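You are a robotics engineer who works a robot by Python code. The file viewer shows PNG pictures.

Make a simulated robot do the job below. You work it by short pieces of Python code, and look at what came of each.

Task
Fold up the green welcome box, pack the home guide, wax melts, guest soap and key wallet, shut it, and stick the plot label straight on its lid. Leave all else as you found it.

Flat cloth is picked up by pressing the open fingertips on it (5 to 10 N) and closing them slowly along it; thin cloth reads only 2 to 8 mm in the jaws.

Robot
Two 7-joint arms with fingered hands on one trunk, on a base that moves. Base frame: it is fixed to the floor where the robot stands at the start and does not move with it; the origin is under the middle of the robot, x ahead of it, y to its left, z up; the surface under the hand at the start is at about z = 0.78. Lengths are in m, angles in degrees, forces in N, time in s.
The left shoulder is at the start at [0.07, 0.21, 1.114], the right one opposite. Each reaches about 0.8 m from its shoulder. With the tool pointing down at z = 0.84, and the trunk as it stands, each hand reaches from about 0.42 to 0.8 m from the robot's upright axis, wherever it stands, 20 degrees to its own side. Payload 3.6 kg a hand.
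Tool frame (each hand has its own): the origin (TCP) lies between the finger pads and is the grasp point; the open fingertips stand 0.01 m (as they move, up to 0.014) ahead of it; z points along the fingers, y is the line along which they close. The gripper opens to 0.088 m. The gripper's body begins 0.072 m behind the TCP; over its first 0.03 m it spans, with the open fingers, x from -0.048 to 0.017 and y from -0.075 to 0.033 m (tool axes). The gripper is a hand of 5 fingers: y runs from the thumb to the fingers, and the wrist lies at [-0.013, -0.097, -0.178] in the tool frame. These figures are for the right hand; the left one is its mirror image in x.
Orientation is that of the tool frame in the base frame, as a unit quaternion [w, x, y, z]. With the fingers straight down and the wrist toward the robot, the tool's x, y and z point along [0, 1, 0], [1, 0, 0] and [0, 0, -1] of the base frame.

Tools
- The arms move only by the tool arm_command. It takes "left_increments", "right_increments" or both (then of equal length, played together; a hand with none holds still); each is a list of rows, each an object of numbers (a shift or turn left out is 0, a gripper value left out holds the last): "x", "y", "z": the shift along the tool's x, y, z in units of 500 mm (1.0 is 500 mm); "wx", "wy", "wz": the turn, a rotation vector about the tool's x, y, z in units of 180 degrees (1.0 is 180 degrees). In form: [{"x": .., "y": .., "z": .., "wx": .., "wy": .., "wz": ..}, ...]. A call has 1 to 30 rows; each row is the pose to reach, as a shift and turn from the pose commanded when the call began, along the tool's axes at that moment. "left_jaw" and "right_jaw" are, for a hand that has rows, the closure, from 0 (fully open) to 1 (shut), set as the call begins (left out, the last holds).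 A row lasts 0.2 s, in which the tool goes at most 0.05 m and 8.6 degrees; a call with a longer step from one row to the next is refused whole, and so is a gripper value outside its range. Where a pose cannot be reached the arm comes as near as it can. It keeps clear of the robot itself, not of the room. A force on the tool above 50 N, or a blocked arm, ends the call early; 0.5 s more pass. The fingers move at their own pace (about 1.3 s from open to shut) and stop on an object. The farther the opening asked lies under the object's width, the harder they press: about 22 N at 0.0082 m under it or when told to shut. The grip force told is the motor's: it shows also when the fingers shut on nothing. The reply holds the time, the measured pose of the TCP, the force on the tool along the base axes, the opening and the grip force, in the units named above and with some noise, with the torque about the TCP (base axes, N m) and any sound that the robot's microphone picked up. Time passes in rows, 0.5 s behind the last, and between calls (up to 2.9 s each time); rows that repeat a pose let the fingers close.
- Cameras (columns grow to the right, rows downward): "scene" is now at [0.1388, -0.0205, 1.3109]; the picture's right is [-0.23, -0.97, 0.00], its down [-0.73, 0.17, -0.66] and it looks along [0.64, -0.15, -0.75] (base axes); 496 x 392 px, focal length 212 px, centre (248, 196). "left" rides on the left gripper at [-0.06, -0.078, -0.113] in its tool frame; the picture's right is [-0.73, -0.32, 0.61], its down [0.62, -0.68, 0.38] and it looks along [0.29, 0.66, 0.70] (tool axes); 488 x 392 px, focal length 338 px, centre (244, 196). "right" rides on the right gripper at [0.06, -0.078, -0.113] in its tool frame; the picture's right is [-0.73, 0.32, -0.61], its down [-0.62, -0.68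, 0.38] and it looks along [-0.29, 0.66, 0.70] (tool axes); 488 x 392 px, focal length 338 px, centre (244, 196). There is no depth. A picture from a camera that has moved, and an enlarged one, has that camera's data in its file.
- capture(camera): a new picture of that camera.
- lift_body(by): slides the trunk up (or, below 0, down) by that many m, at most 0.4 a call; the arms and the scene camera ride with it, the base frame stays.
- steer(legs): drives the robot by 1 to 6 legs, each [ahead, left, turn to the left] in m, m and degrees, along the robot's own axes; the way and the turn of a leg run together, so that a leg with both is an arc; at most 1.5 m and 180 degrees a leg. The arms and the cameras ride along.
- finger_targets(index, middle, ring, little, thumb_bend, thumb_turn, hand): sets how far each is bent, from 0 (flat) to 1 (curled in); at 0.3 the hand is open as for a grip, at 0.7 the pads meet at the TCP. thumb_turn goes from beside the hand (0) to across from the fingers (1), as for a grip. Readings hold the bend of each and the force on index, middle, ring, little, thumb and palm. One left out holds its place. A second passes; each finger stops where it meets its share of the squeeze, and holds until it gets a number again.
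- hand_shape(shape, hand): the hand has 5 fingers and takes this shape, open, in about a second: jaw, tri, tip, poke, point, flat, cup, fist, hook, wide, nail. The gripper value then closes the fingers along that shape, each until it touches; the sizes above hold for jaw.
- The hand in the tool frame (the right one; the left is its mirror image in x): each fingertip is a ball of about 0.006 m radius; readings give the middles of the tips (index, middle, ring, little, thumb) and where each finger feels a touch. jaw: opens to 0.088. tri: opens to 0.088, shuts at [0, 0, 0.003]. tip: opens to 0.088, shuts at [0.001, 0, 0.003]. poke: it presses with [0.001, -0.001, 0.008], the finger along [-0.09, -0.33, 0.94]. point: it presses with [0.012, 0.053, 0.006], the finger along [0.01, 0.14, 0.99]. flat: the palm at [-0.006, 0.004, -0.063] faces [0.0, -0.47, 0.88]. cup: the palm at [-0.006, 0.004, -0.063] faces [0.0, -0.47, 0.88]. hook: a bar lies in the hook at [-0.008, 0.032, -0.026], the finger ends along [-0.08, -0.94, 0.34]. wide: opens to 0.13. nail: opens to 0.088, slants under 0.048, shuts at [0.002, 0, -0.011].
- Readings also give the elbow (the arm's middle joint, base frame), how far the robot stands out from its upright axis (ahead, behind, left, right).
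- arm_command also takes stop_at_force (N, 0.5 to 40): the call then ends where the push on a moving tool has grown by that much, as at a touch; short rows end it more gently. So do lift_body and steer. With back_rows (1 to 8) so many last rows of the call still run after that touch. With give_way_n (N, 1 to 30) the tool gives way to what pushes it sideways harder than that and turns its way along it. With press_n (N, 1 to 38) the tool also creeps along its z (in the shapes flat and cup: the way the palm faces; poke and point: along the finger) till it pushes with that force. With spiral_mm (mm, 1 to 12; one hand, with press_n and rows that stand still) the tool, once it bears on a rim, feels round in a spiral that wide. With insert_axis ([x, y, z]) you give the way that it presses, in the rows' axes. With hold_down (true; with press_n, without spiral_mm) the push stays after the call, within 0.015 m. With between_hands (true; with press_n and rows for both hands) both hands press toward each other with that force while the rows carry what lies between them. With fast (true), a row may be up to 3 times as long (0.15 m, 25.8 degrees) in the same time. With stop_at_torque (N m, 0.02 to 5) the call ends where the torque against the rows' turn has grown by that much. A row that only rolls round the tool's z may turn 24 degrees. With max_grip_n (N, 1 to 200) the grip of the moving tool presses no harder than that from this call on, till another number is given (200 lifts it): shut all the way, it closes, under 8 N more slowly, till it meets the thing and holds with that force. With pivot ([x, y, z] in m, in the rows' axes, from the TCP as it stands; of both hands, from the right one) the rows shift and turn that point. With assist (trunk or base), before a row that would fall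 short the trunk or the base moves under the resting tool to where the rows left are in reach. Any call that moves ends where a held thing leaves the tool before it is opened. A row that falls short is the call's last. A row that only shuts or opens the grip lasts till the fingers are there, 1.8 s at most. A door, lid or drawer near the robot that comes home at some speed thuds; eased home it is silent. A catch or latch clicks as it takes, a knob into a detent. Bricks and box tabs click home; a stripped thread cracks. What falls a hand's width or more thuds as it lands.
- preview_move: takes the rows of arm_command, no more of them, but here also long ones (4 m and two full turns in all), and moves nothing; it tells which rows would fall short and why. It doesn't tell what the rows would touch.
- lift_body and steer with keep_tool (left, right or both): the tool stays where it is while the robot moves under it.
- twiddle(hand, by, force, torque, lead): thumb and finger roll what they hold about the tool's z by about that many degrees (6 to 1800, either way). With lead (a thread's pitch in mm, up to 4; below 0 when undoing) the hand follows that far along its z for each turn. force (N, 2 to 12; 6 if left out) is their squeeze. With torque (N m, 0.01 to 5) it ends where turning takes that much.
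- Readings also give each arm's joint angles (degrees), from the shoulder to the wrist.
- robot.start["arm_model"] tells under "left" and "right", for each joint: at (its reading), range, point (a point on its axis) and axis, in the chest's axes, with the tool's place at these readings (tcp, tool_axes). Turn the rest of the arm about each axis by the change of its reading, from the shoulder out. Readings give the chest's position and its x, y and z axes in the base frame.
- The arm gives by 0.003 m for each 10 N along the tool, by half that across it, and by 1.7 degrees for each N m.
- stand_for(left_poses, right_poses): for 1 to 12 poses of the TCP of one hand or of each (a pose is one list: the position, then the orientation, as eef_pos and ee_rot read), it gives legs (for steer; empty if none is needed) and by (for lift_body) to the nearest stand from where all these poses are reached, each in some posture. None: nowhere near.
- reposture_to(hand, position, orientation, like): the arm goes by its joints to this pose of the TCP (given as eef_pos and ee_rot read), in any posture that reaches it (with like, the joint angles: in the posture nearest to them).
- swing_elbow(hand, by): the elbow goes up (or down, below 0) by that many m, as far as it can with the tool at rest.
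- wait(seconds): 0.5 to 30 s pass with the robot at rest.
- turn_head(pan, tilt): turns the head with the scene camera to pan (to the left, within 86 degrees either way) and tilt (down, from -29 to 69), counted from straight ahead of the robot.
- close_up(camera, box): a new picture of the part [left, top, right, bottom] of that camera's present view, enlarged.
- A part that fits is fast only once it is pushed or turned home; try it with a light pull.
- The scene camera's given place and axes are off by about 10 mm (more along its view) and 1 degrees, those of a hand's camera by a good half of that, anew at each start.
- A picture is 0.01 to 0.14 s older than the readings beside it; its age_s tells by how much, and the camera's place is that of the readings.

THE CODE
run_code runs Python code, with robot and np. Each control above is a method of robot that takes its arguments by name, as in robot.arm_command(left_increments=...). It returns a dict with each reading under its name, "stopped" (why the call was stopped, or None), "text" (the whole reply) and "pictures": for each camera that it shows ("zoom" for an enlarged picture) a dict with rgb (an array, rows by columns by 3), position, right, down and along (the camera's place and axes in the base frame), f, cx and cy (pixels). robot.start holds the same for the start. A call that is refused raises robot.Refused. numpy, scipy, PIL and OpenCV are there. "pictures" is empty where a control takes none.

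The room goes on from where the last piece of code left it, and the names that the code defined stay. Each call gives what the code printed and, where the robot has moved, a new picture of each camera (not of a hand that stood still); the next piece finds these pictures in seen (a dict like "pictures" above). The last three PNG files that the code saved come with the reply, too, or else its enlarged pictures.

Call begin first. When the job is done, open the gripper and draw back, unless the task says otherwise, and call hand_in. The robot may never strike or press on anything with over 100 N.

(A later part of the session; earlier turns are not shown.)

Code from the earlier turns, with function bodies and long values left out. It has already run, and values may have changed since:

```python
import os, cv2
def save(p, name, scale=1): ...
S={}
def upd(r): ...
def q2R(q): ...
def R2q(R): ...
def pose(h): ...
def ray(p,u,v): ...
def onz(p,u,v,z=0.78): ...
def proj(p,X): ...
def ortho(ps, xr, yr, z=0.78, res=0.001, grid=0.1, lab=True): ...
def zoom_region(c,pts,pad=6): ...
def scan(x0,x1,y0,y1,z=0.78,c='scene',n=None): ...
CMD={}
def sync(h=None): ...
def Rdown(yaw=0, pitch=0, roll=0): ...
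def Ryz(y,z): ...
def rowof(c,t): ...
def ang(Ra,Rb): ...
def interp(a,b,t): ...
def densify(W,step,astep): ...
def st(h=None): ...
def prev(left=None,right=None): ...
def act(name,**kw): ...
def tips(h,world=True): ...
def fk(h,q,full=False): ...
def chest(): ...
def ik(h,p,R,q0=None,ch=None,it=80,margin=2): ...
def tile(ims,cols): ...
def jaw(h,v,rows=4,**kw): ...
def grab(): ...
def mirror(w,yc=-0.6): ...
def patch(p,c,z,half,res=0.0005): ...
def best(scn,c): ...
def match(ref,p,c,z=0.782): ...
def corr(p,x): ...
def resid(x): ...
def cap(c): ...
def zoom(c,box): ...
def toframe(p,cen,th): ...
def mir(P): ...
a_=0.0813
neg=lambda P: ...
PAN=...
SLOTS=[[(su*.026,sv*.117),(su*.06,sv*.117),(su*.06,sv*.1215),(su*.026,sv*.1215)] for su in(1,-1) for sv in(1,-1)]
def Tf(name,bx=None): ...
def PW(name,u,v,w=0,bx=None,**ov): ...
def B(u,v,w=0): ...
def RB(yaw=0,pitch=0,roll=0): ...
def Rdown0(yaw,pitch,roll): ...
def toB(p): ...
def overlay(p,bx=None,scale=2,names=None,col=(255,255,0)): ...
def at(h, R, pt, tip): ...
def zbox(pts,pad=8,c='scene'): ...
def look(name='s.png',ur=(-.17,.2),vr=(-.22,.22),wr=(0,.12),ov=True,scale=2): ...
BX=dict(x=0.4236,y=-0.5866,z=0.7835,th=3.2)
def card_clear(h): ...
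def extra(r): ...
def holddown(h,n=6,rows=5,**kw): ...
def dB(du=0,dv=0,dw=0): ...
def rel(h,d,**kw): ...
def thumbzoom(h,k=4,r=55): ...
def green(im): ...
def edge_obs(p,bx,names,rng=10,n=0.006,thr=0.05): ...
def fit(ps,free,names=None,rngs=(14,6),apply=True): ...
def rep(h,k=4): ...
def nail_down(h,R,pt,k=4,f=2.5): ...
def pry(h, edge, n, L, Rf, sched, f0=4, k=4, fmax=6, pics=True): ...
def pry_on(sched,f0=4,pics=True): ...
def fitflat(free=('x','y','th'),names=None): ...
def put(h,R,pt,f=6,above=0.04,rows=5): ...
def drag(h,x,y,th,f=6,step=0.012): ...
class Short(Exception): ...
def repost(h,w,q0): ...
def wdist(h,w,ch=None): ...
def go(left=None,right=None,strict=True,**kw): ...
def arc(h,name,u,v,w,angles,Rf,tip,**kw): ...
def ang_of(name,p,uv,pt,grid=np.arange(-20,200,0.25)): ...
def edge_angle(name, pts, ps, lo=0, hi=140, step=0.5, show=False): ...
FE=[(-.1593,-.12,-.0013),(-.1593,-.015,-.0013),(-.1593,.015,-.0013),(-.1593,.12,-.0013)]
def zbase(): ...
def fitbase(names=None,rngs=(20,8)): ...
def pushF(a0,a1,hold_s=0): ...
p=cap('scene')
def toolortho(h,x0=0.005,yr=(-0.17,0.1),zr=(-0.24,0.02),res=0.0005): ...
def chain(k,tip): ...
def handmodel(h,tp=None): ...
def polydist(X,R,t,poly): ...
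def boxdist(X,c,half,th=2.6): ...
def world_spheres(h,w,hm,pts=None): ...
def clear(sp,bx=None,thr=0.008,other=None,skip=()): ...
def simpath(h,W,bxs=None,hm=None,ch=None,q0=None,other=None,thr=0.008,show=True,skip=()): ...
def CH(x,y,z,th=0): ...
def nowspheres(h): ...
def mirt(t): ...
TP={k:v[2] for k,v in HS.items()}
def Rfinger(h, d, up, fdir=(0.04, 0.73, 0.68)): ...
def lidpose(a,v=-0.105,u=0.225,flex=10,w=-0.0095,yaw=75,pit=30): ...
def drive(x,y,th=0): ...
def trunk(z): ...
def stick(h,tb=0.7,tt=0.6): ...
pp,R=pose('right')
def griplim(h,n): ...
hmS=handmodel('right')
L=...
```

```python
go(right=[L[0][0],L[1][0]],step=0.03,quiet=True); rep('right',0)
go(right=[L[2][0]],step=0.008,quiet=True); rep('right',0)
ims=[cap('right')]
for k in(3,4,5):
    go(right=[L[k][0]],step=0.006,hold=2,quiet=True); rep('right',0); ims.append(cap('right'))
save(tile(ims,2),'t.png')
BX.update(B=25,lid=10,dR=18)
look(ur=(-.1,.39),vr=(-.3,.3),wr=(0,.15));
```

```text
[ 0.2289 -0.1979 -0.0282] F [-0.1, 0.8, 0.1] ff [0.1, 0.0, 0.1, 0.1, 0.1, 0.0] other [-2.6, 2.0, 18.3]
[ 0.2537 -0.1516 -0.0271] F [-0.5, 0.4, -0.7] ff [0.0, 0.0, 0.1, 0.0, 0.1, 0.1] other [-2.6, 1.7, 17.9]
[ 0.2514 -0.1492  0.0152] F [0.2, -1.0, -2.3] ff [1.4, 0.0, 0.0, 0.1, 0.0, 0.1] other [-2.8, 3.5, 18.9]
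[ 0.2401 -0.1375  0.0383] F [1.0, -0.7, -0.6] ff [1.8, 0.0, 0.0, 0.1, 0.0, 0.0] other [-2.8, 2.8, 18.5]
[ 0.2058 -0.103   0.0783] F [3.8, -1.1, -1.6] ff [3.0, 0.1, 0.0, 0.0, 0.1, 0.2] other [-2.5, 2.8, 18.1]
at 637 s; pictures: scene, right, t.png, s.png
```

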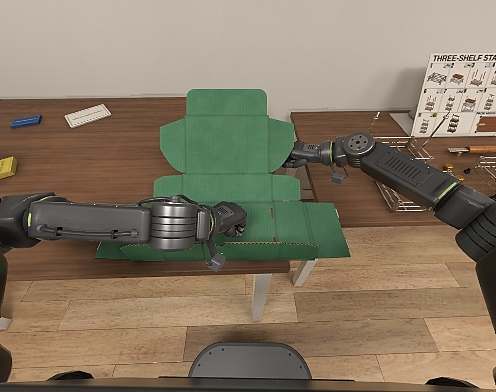

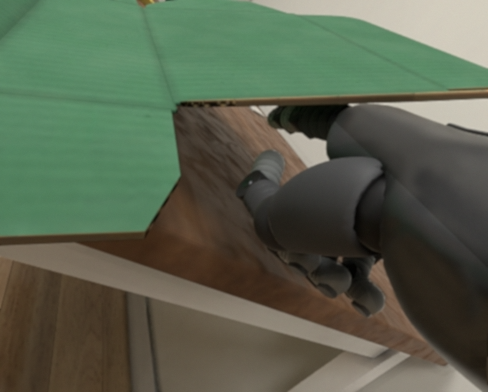

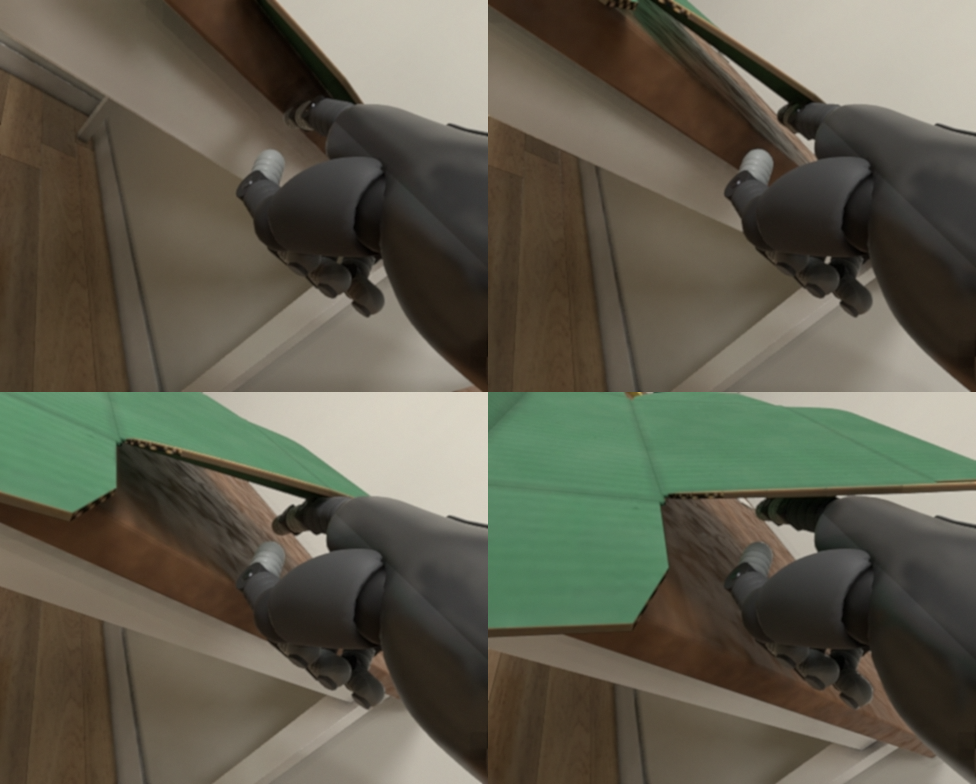

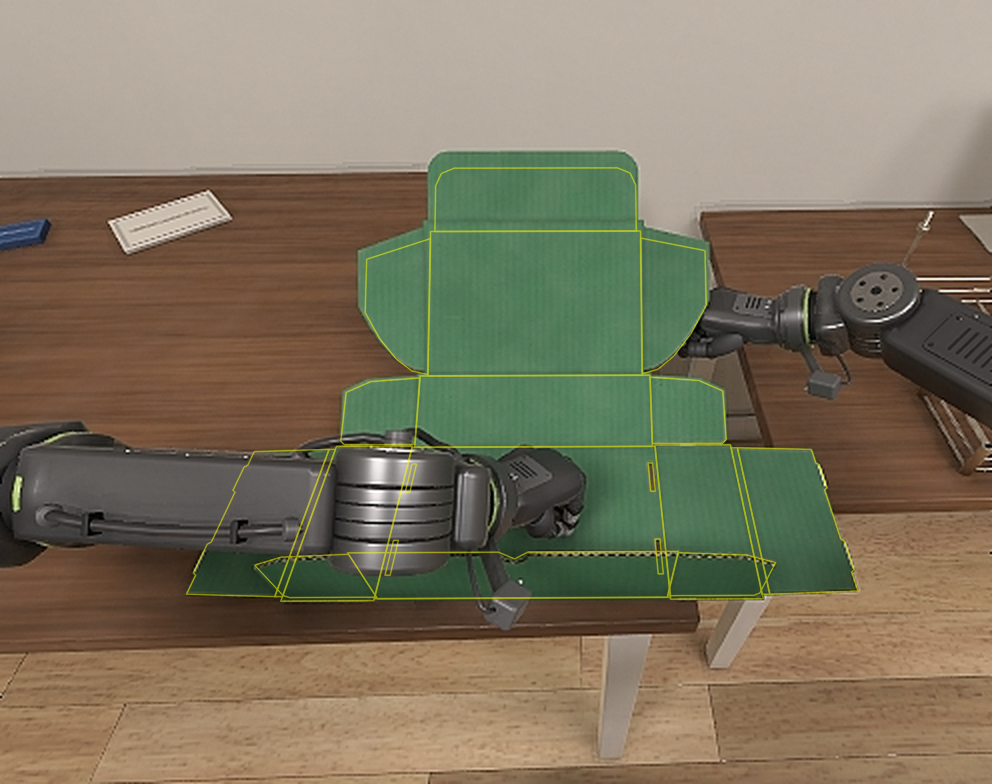

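```python
import inspect
src_edge='''
def edge_obs(p,bx,names,rng=10,n=0.006,thr=0.04):
    g=cv2.GaussianBlur(green(p['rgb']),(0,0),0.8); h,w=g.shape; out=[]
    for nm in names:
        R_,t_=Tf(nm,bx)
        for pi,poly in enumerate([PAN[nm][3]]+(SLOTS if nm=='base' else [])):
            P=np.array(poly); cen_=P.mean(0)
            for i in range(len(P)):
                a,b=P[i],P[(i+1)%len(P)]; L=np.linalg.norm(b-a)
                if L<0.014: continue
                for t in np.linspace(0.15,0.85,max(2,int(L/n))):
                    q=a+(b-a)*t; nn=np.array([(b-a)[1],-(b-a)[0]])/L
                    if nn@(q-cen_)<0: nn=-nn
                    if pi>0: nn=-nn
                    X=np.c_[np.array([q,q+(b-a)/L*0.002,q+nn*0.002]),np.zeros(3)]@R_.T+t_
                    if ((X-p['position'])@p['along']).min()<0.02: continue
                    uv=proj(p,X); tt=uv[1]-uv[0]; tt/=np.linalg.norm(tt)+1e-9; n2=np.array([tt[1],-tt[0]])
                    if n2@(uv[2]-uv[0])<0: n2=-n2
                    s=np.arange(-rng,rng+.01,0.5); xy=uv[0]+s[:,None]*n2
                    if xy.min()<2 or xy[:,0].max()>w-2 or xy[:,1].max()>h-2: continue
                    v=cv2.remap(g,(xy[:,0]-.5).astype(np.float32)[None],(xy[:,1]-.5).astype(np.float32)[None],cv2.INTER_LINEAR)[0]
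                    d=v[:-6]-v[6:]; k=int(np.argmax(d))
                    if d[k]<thr or v[k]<0.05 or v[k+6:].min()>-0.012: continue
                    seg=v[k:k+7]; lvl=seg[0]-0.4*(seg[0]-seg[-1]); j=np.argmax(seg<lvl); ss=s[k+j-1]+0.5*(seg[j-1]-lvl)/(seg[j-1]-seg[j]+1e-9)
                    out.append((p,nm,q,uv[0]+ss*n2,n2))
    return out
'''
exec(src_edge)
def zall(pad=10):
    return zbox([PW(n,*q) for n in('B','lid','T','dL','dR','eBL','eBR') for q in PAN[n][3]],pad)
def fitlid(free=('B','lid','T','dL','dR'),rngs=(30,14,6)):
    p=zall(); fit([p],list(free),['B','lid','T','dL','dR','eBL','eBR'],rngs=rngs); return p
fitlid()
act('turn_head',pan=0,tilt=38)
for a in(40,50,60,70,80,90):
    w,bx=lidpose(a,u=0.21-0.01*(a>60),yaw=66+a*0.08,w=-0.012,flex=14)
    go(right=w,step=0.007,hold=0,quiet=True); print(a,end=' '); rep('right',0)
BX.update(B=86,lid=22)
p=fitlid(); save(overlay(p),'s.png')
```

```text
fit 166 pts, med 0.2 {'B': 32.1, 'lid': 9.0, 'T': -1.7, 'dL': 0.3, 'dR': 23.8}
  > stopped in row 4 (right hand): the held thing left the tool; the commanded pose is now the measured one
Traceback (most recent call last):
  File "code63", line 39, in <module>
    go(right=w,step=0.007,hold=0,quiet=True); print(a,end=' '); rep('right',0)
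    ~~^^^^^^^^^^^^^^^^^^^^^^^^^^^^^^^^^^^^^^
  File "code39", line 17, in go
    if strict and (r['stopped']=='short' or (r['stopped'] and not('stop_at_force' in kw or 'stop_at_torque' in kw))): raise Short(r['stopped'])
                                                                                                                      ^^^^^^^^^^^^^^^^^^^^^^^^^
Short: stopped in row 4 (right hand): the held thing left the tool; the commanded pose is now the measured one
at 639 s; pictures: scene, right, 616_zoom.png
```

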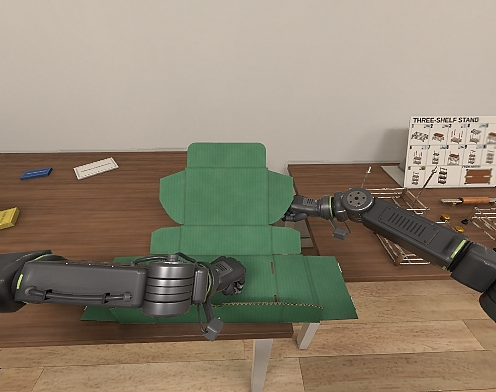

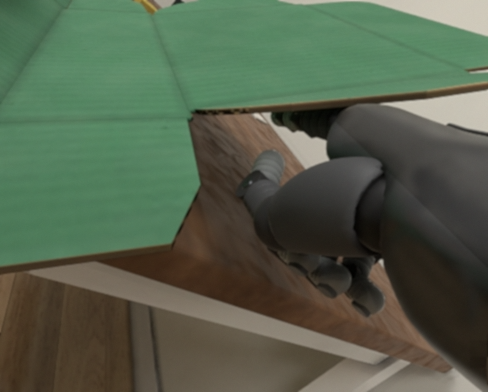

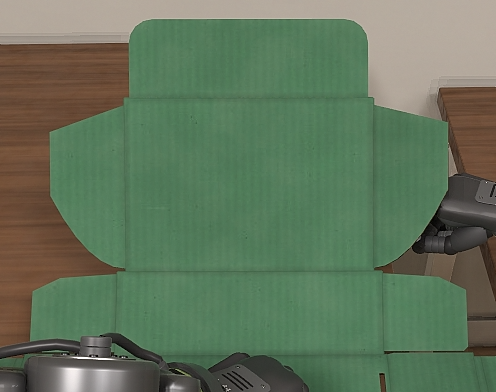

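```python
def go_on(**kw):
    for i in range(4):
        r=go(strict=False,**kw)
        if not r['stopped']: return r
        if 'held thing' not in r['stopped']: raise Short(r['stopped'])
for a in(40,50,60,70,80,90):
    w,bx=lidpose(a,u=0.21-0.01*(a>60),yaw=66+a*0.08,w=-0.012,flex=12)
    go_on(right=w,step=0.007,hold=0,quiet=True); print(a,end=' '); rep('right',0)
BX.update(B=88,lid=15)
p=fitlid(); save(overlay(p),'s.png')
```

```text
> stopped in row 2 (right hand): the held thing left the tool; the commanded pose is now the measured one
40 [ 0.1906 -0.1048  0.0897] F [1.1, -0.6, -1.3] ff [2.1, 0.0, 0.0, 0.0, 0.0, 0.1] other [-2.1, 0.9, 18.5]
50 [ 0.1681 -0.1077  0.0911] F [2.8, -2.5, -1.6] ff [3.2, 0.1, 0.1, 0.0, 0.0, 0.1] other [-2.6, 3.1, 18.4]
60 [ 0.1425 -0.1041  0.1079] F [2.6, -2.0, 0.1] ff [2.3, 0.1, 0.0, 0.0, 0.0, 0.3] other [-2.8, 4.1, 18.3]
70 [ 0.1241 -0.1033  0.1191] F [1.0, -0.5, -0.3] ff [0.8, 0.0, 0.0, 0.1, 0.1, 1.0] other [-1.4, 1.5, 18.8]
  > stopped in row 3 (right hand): the held thing left the tool; the commanded pose is now the measured one
  > stopped in row 2 (right hand): the held thing left the tool; the commanded pose is now the measured one
80 [ 0.1033 -0.1074  0.1101] F [2.1, -0.4, -0.9] ff [0.4, 0.1, 0.0, 0.0, 1.2, 0.0] other [-2.4, 2.5, 19.5]
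90 [ 0.085  -0.1043  0.1253] F [1.2, -0.1, 1.6] ff [0.0, 0.1, 0.0, 0.0, 1.7, 0.0] other [-2.2, 3.3, 18.0]
fit 150 pts, med 0.2 {'B': 91.9, 'lid': 2.7, 'T': 1.6, 'dL': -0.2, 'dR': 18.6}
at 651 s; pictures: scene, right, s.png
```

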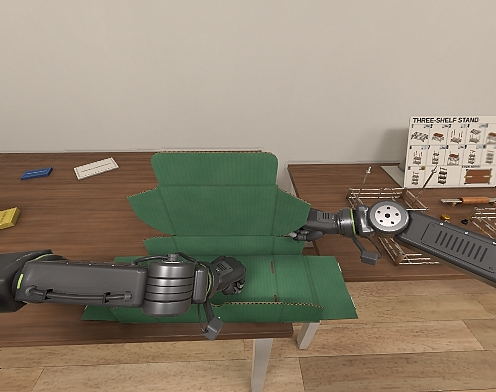

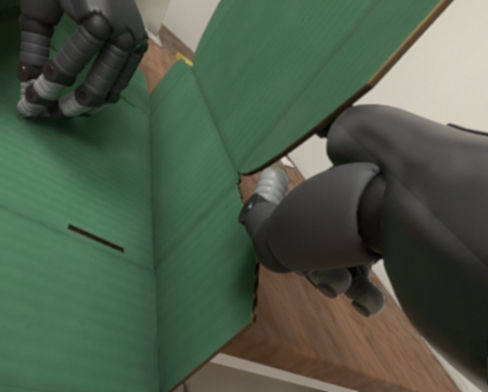

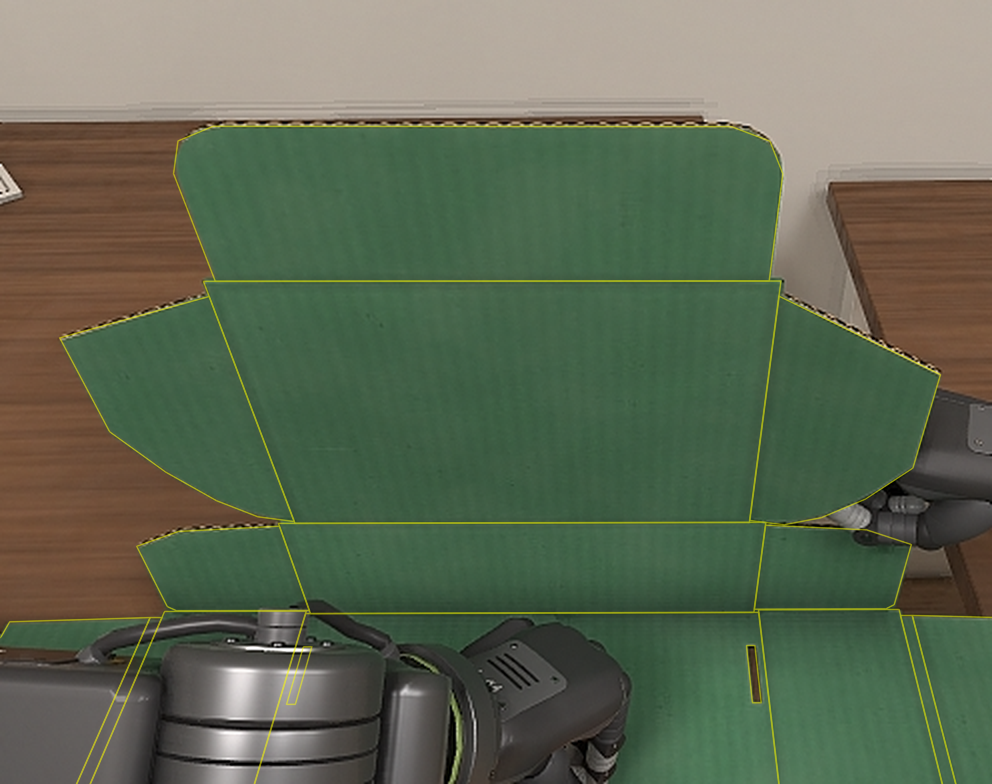

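```python
for a in(90,100,108,114):
    w,bx=lidpose(a,u=0.215,yaw=86-(a-90)*0.25,w=-0.010,flex=8,pit=30)
    print(a,end=' '); simpath('right',[w],[bx],hmS,other=nowspheres('left'),thr=0.006); print('   left',clear(nowspheres('left'),bx,0.015,skip=('base','table')))
for a in(90,100):
    w,bx=lidpose(a,u=0.215,yaw=86-(a-90)*0.25,w=-0.010,flex=8,pit=30)
    go_on(right=w,step=0.005,astep=4,hold=2,quiet=True); print(a,end=' '); rep('right',0)
BX.update(B=98,lid=10)
p=fitlid(('B','lid','T','dL','dR','eBR')); save(overlay(p),'s.png')
```

```text
90 0 [ 68  53 -72  96 136 -51 -68] e=0 lid/index2:1 lid/indextip:1 dR/index2:2 dR/thumb2:3 dR/thumbtip:1
   left ['F/ring_:12']
100 0 [ 67  58 -73 104 134 -45 -65] e=0 lid/index2:2 lid/indextip:1 dR/index2:2 dR/thumb2:-2 dR/thumbtip:-4
   left ['F/ring_:12']
108 0 [ 66  61 -74 111 132 -40 -62] e=0 lid/index2:2 lid/indextip:1 dR/index2:3 dR/thumb2:-7 dR/thumbtip:-8
   left ['F/ring_:12']
114 0 [ 65  64 -75 115 130 -36 -61] e=0 lid/index2:2 lid/indextip:1 dR/index2:3 dR/thumb2:-8 dR/thumbtip:-6
   left ['F/ring_:12']
90 [ 0.0847 -0.1076  0.1275] F [1.3, -7.6, -7.8] ff [2.7, 0.1, 0.0, 0.0, 12.7, 0.0] other [1.3, 5.5, 20.3]
100 [ 0.0639 -0.1076  0.1275] F [3.5, -7.8, -6.7] ff [2.8, 0.0, 0.0, 0.1, 11.7, 0.1] other [-0.5, 4.8, 19.4]
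fit 96 pts, med 0.87 {'B': 96.0, 'lid': 4.1, 'T': 26.1, 'dL': 7.3, 'dR': 18.8, 'eBR': -2.7}
at 654 s; pictures: scene, right, left, s.png
```

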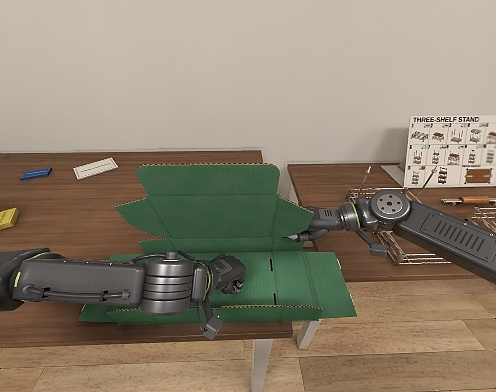

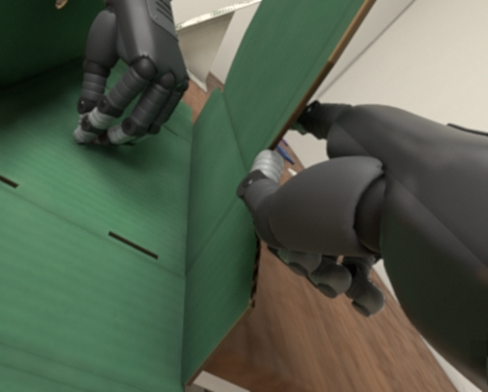

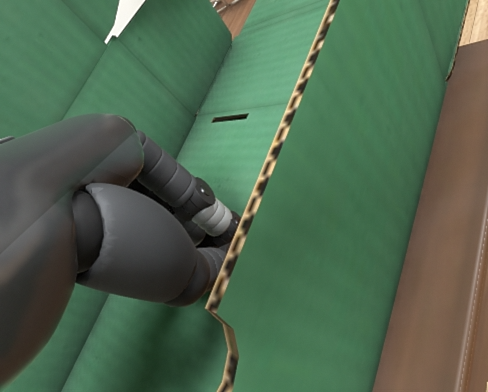

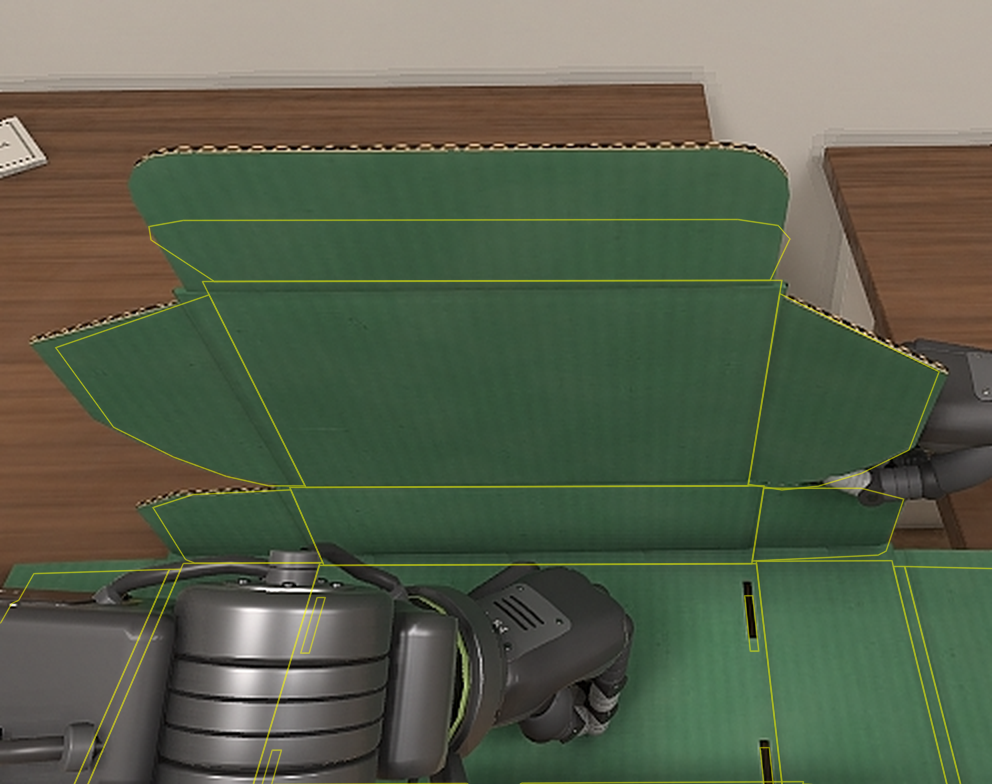

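```python
go_on(right=(CMD['right'][0]+dB(0.003,-0.016,-0.006),None),step=0.003,hold=2,quiet=True); rep('right',0)
go_on(right=(CMD['right'][0]+dB(0.03,-0.006,-0.003),None),step=0.005,hold=2,quiet=True); rep('right',0)
go_on(right=(CMD['right'][0]+dB(0.045,-0.01,-0.02),None),step=0.008,hold=2,quiet=True); rep('right',0)
BX.update(B=62,lid=-3,T=0,dL=0,dR=8,eBR=0)
act('turn_head',pan=0,tilt=45)
ps=[zbox([B(u,v) for u in(-.1,.1) for v in vr],3) for vr in((-.3,0),(0,.3))]
fit(ps,['x','y','th'],['base','L1','L3','R1','R3'],rngs=(20,8))
p=fitlid(('B','lid','T','dL','dR','eBR')); save(overlay(p),'s.png')
```

```text
> stopped in row 7 (right hand): the held thing left the tool; the commanded pose is now the measured one
  > stopped in row 3 (right hand): the held thing left the tool; the commanded pose is now the measured one
[ 0.0566 -0.1196  0.1241] F [1.2, -0.4, 1.3] ff [1.3, 0.0, 0.1, 0.0, 0.0, 0.0] other [-2.4, 2.7, 18.5]
[ 0.0881 -0.1281  0.1216] F [-0.6, -0.2, -0.5] ff [0.9, 0.0, 0.0, 0.0, 0.0, 0.0] other [-3.1, 2.2, 18.3]
[ 0.1374 -0.1365  0.1013] F [1.0, 1.0, 0.4] ff [0.0, 0.0, 0.1, 0.0, 0.0, 0.0] other [-3.3, 2.4, 19.0]
fit 166 pts, med 0.7 {'x': 0.3023, 'y': -0.7518, 'th': 1.2}
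fit 161 pts, med 0.23 {'B': 70.4, 'lid': 0.5, 'T': -10.9, 'dL': -1.8, 'dR': 8.3, 'eBR': 0.6}
at 664 s; pictures: scene, right, left, s.png
```

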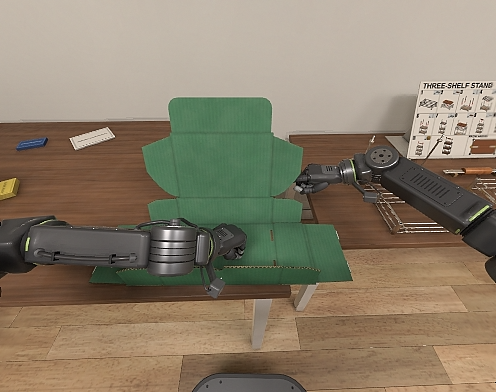

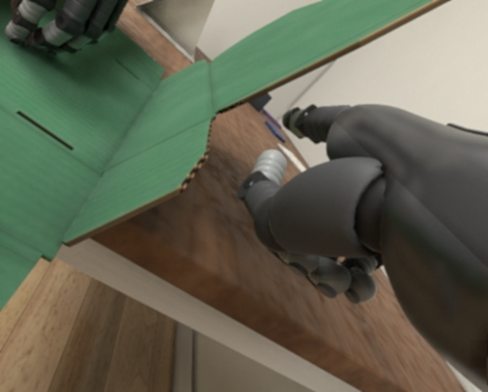

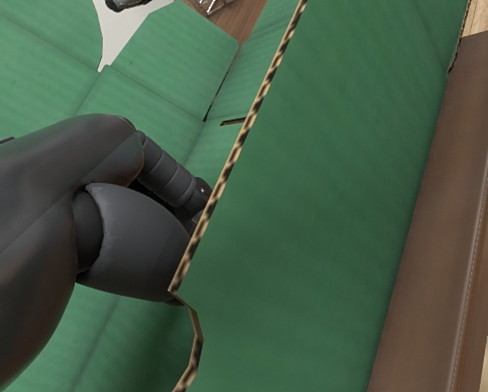

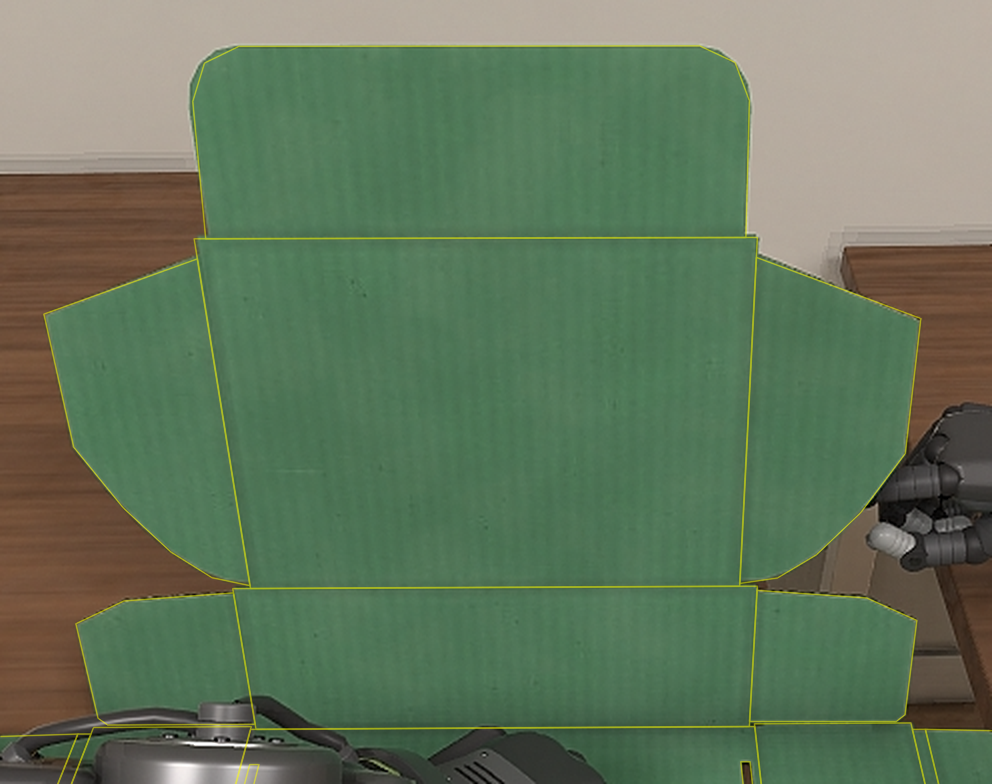

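```python
BX['T']=0
go_on(right=(CMD['right'][0]+dB(0.0,-0.06,0.02),None),quiet=True)
act('hand_shape',shape='poke',hand='right'); print(tips('right',False)[[0,4]])
act('finger_targets',index=0.03,hand='right'); act('wait',seconds=1.5); print(tips('right',False),S['right_bend'])
```

```text
[[ 0.0018  0.0031  0.0033]
 [ 0.0071 -0.0012 -0.0337]]
[[ 0.007   0.045   0.0045]
 [-0.0081 -0.003  -0.0391]
 [-0.0208 -0.0062 -0.0473]
 [-0.0325 -0.0069 -0.0507]
 [ 0.005  -0.004  -0.0339]] [0.33, 0.93, 0.95, 0.96, 1.0, 1.0]
at 669 s; pictures: scene, right
```

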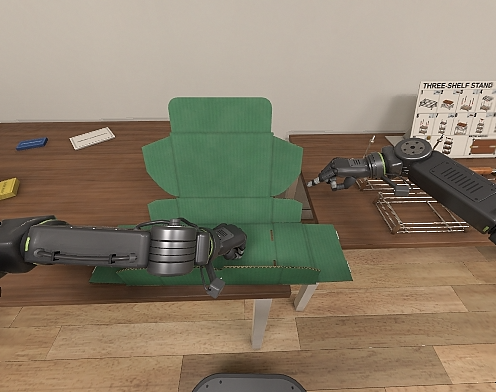

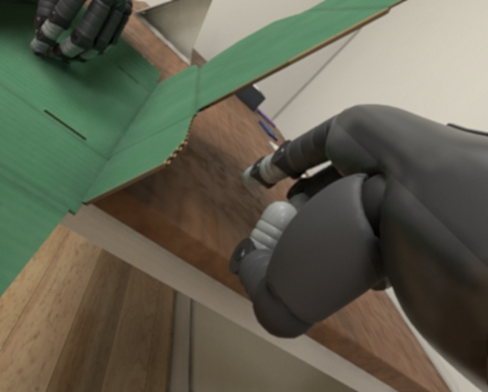

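```python
act('finger_targets',index=0.03,hand='right'); act('wait',seconds=1.5); print(tips('right',False)[0],S['right_bend'])
TP['stick']=tips('right',False); hmS=handmodel('right'); tS=TP['stick'][0]
def lp(a,**k): return lidpose(a,u=0.222,yaw=84-(a-70)*0.2,w=-0.010,flex=7,pit=36,v=-0.112,**k)
for a in(70,80,90,100,108,116):
    w,bx=lp(a)
    print(a,end=' '); simpath('right',[w],[bx],hmS,other=nowspheres('left'),thr=0.012); print('   left',clear(nowspheres('left'),bx,0.015,skip=('base','table')))
```

```text
[ 0.0099  0.0795 -0.019 ] [0.01, 0.93, 0.95, 0.96, 1.0, 1.0]
70 0 [ 64  46 -67  82 140 -55 -77] e=0 lid/index2:1 lid/indextip:1 dR/index2:1 dR/indextip:2
   left ['F/ring_:12']
80 0 [ 63  51 -68  92 140 -49 -73] e=0 lid/index2:1 lid/indextip:1 dR/index2:1 dR/indextip:2
   left ['F/ring_:12']
90 0 [ 61  56 -68 101 138 -43 -70] e=0 lid/index2:1 lid/indextip:1 dR/index2:1 dR/indextip:2
   left ['F/ring_:12']
100 0 [ 59  61 -69 109 137 -37 -68] e=0 lid/index2:2 lid/indextip:1 dR/index2:2 dR/indextip:2
   left ['F/ring_:12']
108 0 [ 58  65 -69 115 136 -33 -67] e=0 lid/index2:2 lid/indextip:1 dR/index2:2 dR/indextip:2 dR/middle1:9 dR/palm:11
   left ['F/ring_:12']
116 0 [ 56  68 -70 120 135 -28 -66] e=0 lid/index2:2 lid/indextip:1 dR/index2:2 dR/indextip:2 dR/middle1:4 dR/palm:11
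   left ['F/ring_:12']
at 672 s; pictures: scene, right
```

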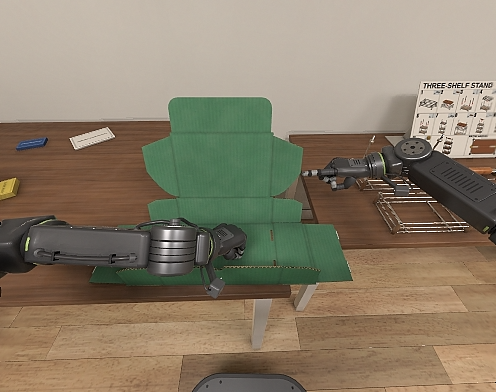

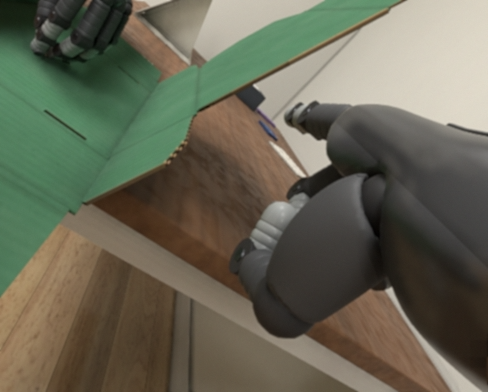

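```python
go_on(right=[lp(60)[0]],step=0.02,quiet=True); rep('right',0)
for a in(70,80,90,100,108,114):
    go_on(right=lp(a)[0],step=0.007,quiet=True); print(a,end=' '); rep('right',0)
    if np.linalg.norm(S['right_ft_force'])>7: break
BX.update(B=112,lid=9,dR=15)
p=fitlid(('B','lid','dR')); save(overlay(p),'s.png')
```

```text
[ 0.1534 -0.1129  0.1221] F [-0.2, 0.5, -0.7] ff [0.0, 0.1, 0.0, 0.0, 0.1, 0.0] other [-2.3, 3.0, 17.1]
70 [ 0.1316 -0.1115  0.1342] F [0.4, 0.0, 0.4] ff [0.4, 0.0, 0.0, 0.1, 0.0, 0.1] other [-2.3, 2.6, 21.7]
80 [ 0.1093 -0.1131  0.1439] F [1.8, 0.2, -0.5] ff [0.6, 0.0, 0.1, 0.0, 0.0, 0.0] other [-3.5, 1.9, 18.6]
90 [ 0.0807 -0.1106  0.147 ] F [0.5, -0.7, -0.3] ff [0.8, 0.1, 0.0, 0.1, 0.0, 0.0] other [-2.7, 2.3, 18.9]
100 [ 0.0564 -0.1105  0.1424] F [0.7, -0.7, -0.1] ff [0.7, 0.1, 0.0, 0.0, 0.0, 0.0] other [-2.3, 2.5, 18.4]
108 [ 0.0475 -0.1164  0.1272] F [0.0, 0.6, 0.4] ff [1.2, 0.0, 0.1, 0.0, 0.1, 0.1] other [-2.9, 2.5, 18.7]
114 [ 0.0331 -0.1153  0.1304] F [1.0, 0.3, 1.0] ff [0.6, 0.0, 0.0, 0.0, 0.0, 0.0] other [-2.8, 2.1, 19.3]
fit 109 pts, med 0.36 {'B': 112.6, 'lid': 2.0, 'dR': 15.7}
at 682 s; pictures: scene, right, s.png
```

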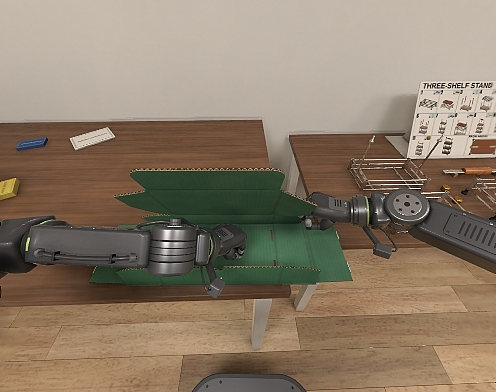

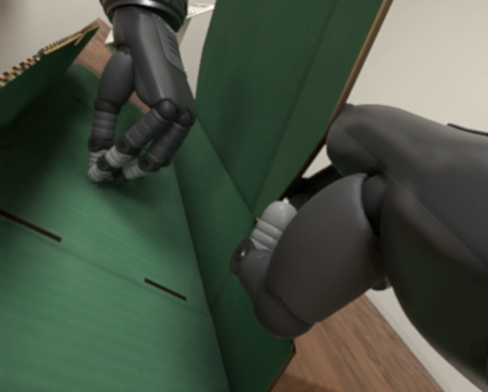

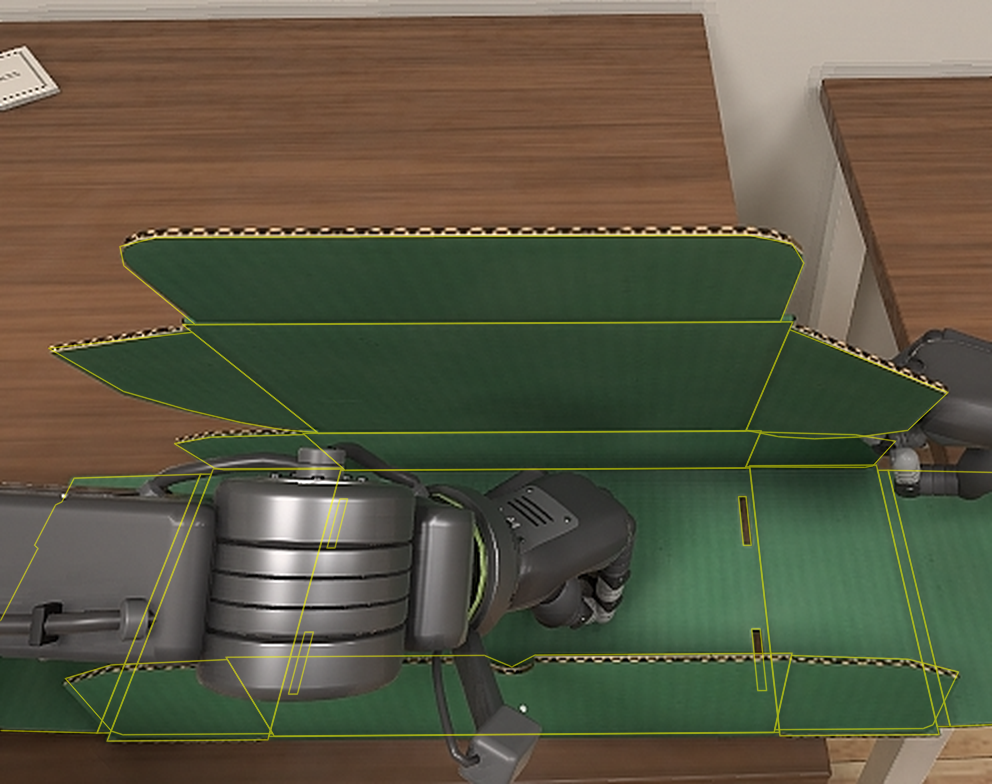

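```python
act('wait',seconds=15)
go_on(right=[lp(a)[0] for a in(105,95,85,76)],step=0.008,hold=3,quiet=True); rep('right',0)
BX.update(B=90,lid=1,dR=10)
p=fitlid(('B','lid','dR','eBR')); save(overlay(p),'s.png')
print(edge_angle('F',FE,[zbase()],70,110))
```

```text
[ 0.118  -0.114   0.1355] F [0.6, 0.0, -0.8] ff [0.0, 0.0, 0.0, 0.0, 0.0, 0.0] other [-2.0, 1.6, 17.8]
fit 160 pts, med 0.24 {'B': 90.1, 'lid': 0.9, 'dR': 10.3, 'eBR': 0.5}
(np.float64(91.5), np.float32(0.096))
at 701 s; pictures: scene, right, s.png
```

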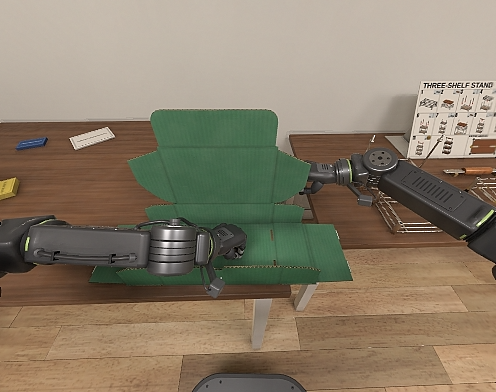

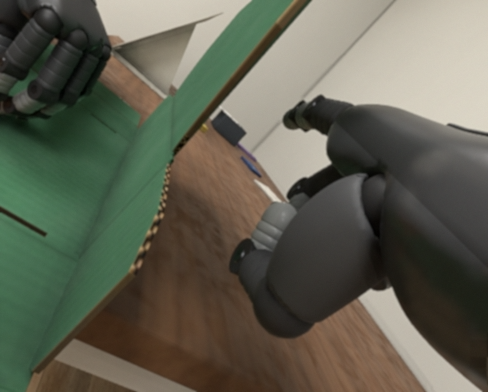

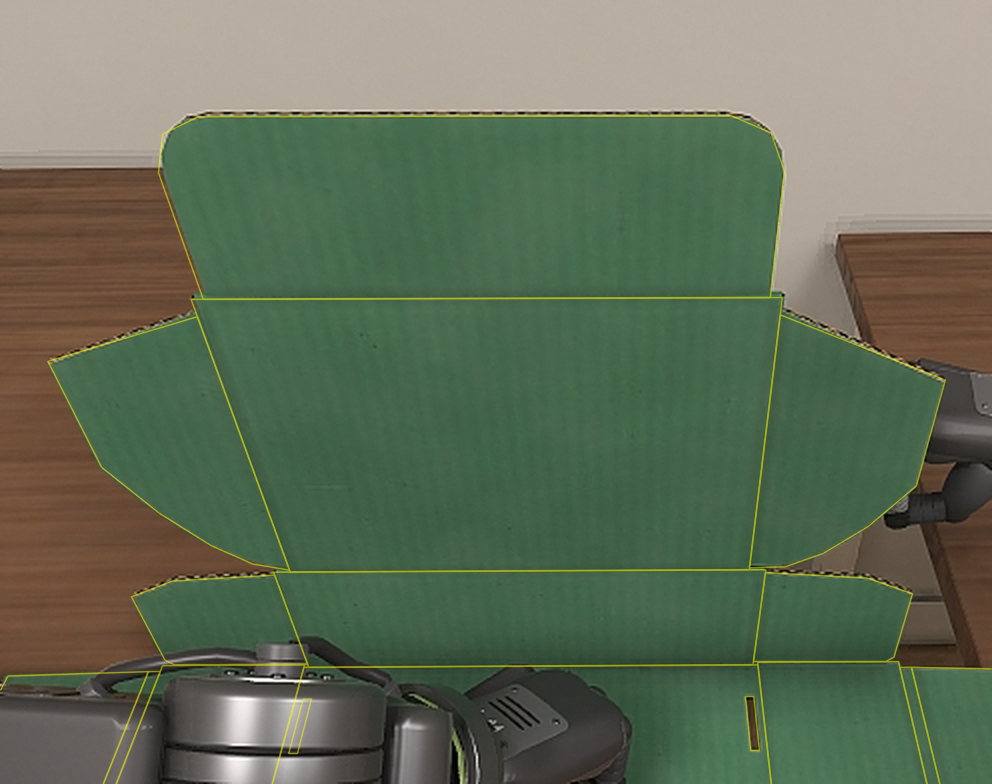

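```python
BX['F']=91.5
def earpose(name,a,hgt=0.036,r=0.063,w=-0.0092,pit=12,tip=None):
    h='right' if name[2]=='R' else 'left'; sv=-1 if h=='right' else 1; su=1 if name[1]=='B' else -1
    yaw=(88-max(a,0)*0.13) if su>0 else (62+max(a,0)*0.2)
    bx=dict(BX,**{name:a}); t=tS if h=='right' else tSL
    return at(h,RB(-sv*yaw,pit),PW(name,su*(0.0813+hgt),sv*(0.123+r),w,bx=bx),t),bx
A=[-10,0,20,40,60,80,100,118]
for nm in('eBR','eFR'):
    L=[earpose(nm,a) for a in A]; print(nm)
    simpath('right',[l[0] for l in L],[l[1] for l in L],hmS,other=nowspheres('left'),thr=0.012)
```

```text
eBR
0 [ 70  52 -78  83 125 -64 -73] e=0 eBR/index1:-2 eBR/indextip:1
1 [ 70  55 -78  86 125 -63 -73] e=0 eBR/index1:0 eBR/indextip:1
2 [ 69  60 -79  95 124 -58 -68] e=0 eBR/index2:2 eBR/indextip:1
3 [ 68  64 -80 103 121 -52 -63] e=0 eBR/index2:3 eBR/indextip:1
4 [ 68  66 -82 110 117 -47 -56] e=0 eBR/index2:4 eBR/indextip:1
5 [ 69  67 -84 116 110 -42 -47] e=0 eBR/index2:5 eBR/indextip:1
6 [ 70  65 -86 120 102 -38 -36] e=0 eBR/index2:5 eBR/indextip:1
7 [ 71  63 -88 121  94 -36 -25] e=0 eBR/index2:5 eBR/indextip:1
eFR
0 [ 62  95 -91 141 104 -25 -41] e=24 eFR/index2:1 eFR/indextip:1
1 [ 64  94 -92 141 100 -26 -36] e=17 eFR/index2:2 eFR/indextip:1
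2 [ 66  90 -90 140  96 -29 -33] e=0 eFR/index2:3 eFR/indextip:1
3 [ 67  84 -89 134 102 -32 -39] e=0 eFR/index2:4 eFR/indextip:1
4 [ 68  78 -88 128 106 -36 -42] e=0 eFR/index2:5 eFR/indextip:1
5 [ 69  72 -87 124 107 -38 -44] e=0 eFR/index2:5 eFR/indextip:1
6 [ 70  67 -87 122 108 -40 -45] e=0 eFR/index2:5 eFR/indextip:1
7 [ 70  63 -87 120 108 -42 -45] e=0 eFR/index2:4 eFR/indextip:1
at 701 s; pictures: none, as the robot has not moved
```

```python
EE=lambda su,sv:[(su*(a_+.0755),sv*.128,-.0013),(su*(a_+.072),sv*.173,-.0013)]
def ear_angle(nm,ps=None,lo=30,hi=140):
    su=1 if nm[1]=='B' else -1; sv=-1 if nm[2]=='R' else 1
    ps=ps or [zbox([B(u,sv*v,w) for u in(-.1,.1) for v in(.06,.21) for w in(0,.08)],3)]
    a=edge_angle(nm,EE(su,sv),ps,lo,hi); print(nm,a); BX[nm]=float(a[0]); return ps[0]
def fold_ear(nm,a0,a1,hold=12,back=45,**k):
    h='right' if nm[2]=='R' else 'left'
    for a in np.linspace(a0,a1,int((a1-a0)/30)+2)[1:]:
        go_on(**{h:[earpose(nm,x,**k)[0] for x in np.linspace(a0,a,4)[1:]]},step=0.007,quiet=True); a0=a; print(round(a),end=' '); rep(h,0)
        if np.linalg.norm(S[h+'_ft_force'])>6: return
    act('wait',seconds=hold); p=ear_angle(nm,lo=a1-20,hi=a1+20); save(overlay(p),'held.png')
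    go_on(**{h:[earpose(nm,x,**k)[0] for x in np.linspace(a1,a1-back,4)[1:]]},step=0.008,hold=2,quiet=True)
    p=ear_angle(nm,lo=a1-back,hi=a1); save(overlay(p),'s.png')
w0=earpose('eBR',-14)[0]
go_on(right=[(CMD['right'][0]+dB(0,-0.085,0),None),(w0[0]+dB(0,-0.02,0.02),w0[1]),w0],step=0.02,quiet=True); rep('right',0)
fold_ear('eBR',-14,115)
```

```text
[ 0.1075 -0.1838  0.0335] F [0.2, 0.1, 0.2] ff [0.1, 0.0, 0.1, 0.1, 0.0, 0.0] other [-3.0, 2.9, 18.4]
12 [ 0.0779 -0.1905  0.0313] F [0.3, 0.3, -0.7] ff [0.4, 0.1, 0.0, 0.0, 0.0, 0.0] other [-2.2, 2.5, 19.2]
38 [ 0.0476 -0.182   0.0308] F [0.7, -1.0, -0.4] ff [1.1, 0.0, 0.0, 0.1, 0.1, 0.0] other [-2.3, 2.9, 18.0]
63 [ 0.027  -0.1597  0.0389] F [0.3, -0.7, -0.2] ff [1.0, 0.1, 0.0, 0.1, 0.0, 0.1] other [-3.0, 3.9, 18.5]
89 [ 0.0243 -0.1329  0.0418] F [-0.2, -0.6, 1.0] ff [0.6, 0.0, 0.1, 0.0, 0.0, 0.0] other [-2.4, 1.1, 17.8]
115 [ 0.0151 -0.1005  0.0416] F [-0.4, 0.0, 0.0] ff [0.7, 0.0, 0.0, 0.0, 0.1, 0.0] other [-2.2, 1.9, 18.3]
eBR (np.float64(118.5), np.float32(0.03))
eBR (np.float64(83.0), np.float32(0.02))
at 728 s; pictures: scene, right, held.png, s.png
```

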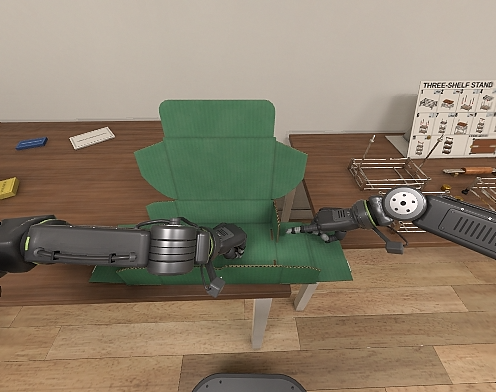

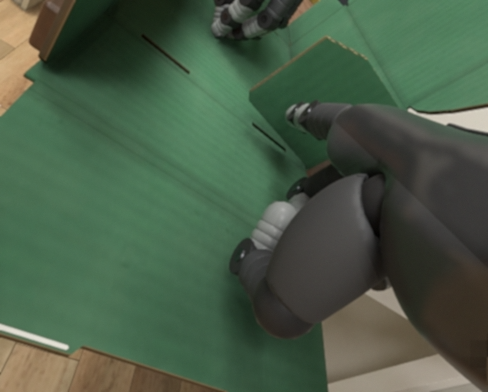

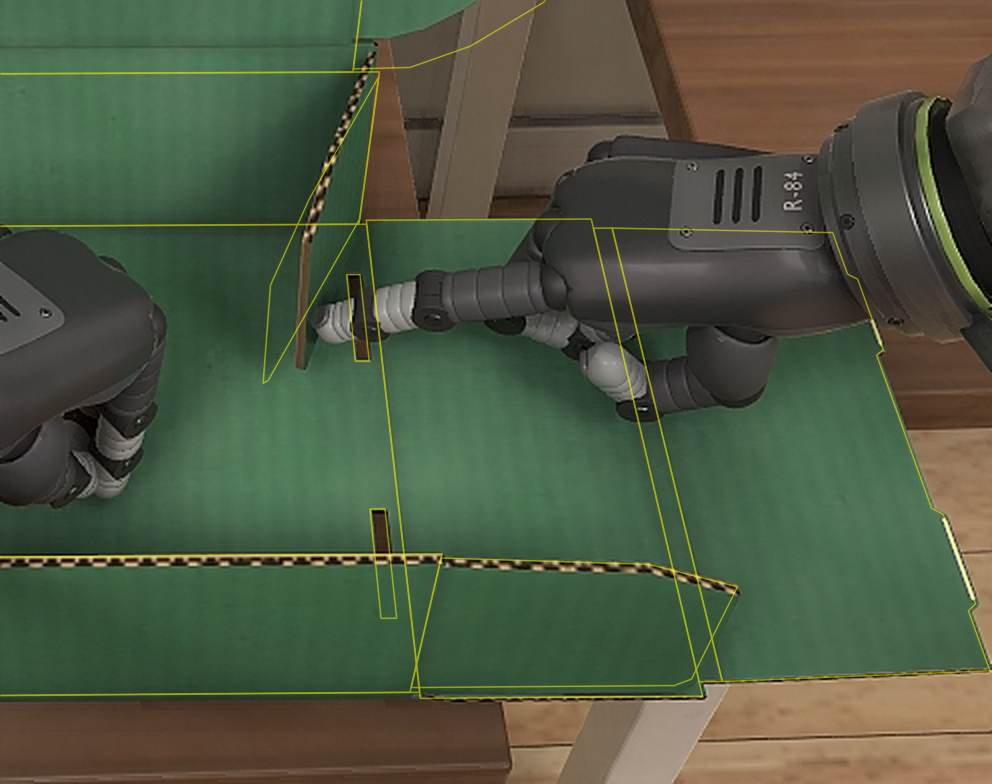

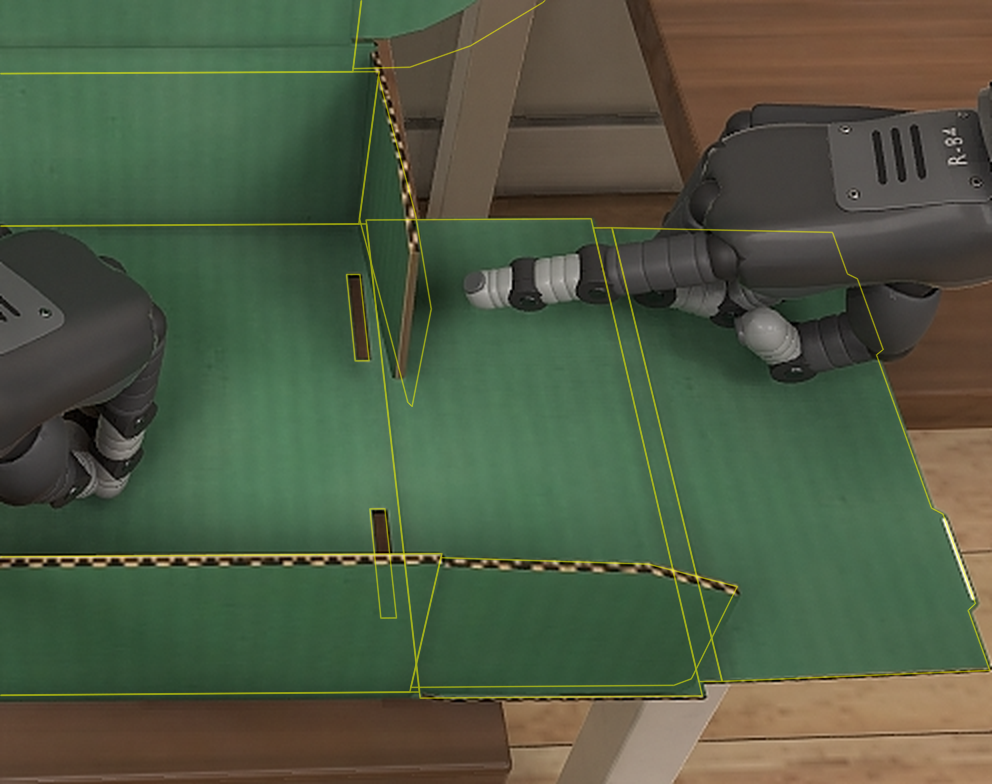

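```python
BX.update(B=80,eBR=86)
p=fitlid(('B','lid','dR')); 
act('wait',seconds=20)
p=fitlid(('B','lid','dR')); save(overlay(p),'s.png')
p=ear_angle('eBR',lo=60,hi=110); save(overlay(p),'e.png')
```

```text
fit 174 pts, med 0.36 {'B': 80.6, 'lid': 1.4, 'dR': 10.1}
fit 171 pts, med 0.33 {'B': 80.6, 'lid': 1.3, 'dR': 10.5}
eBR (np.float64(86.0), np.float32(0.027))
at 748 s; pictures: scene, s.png, e.png
```

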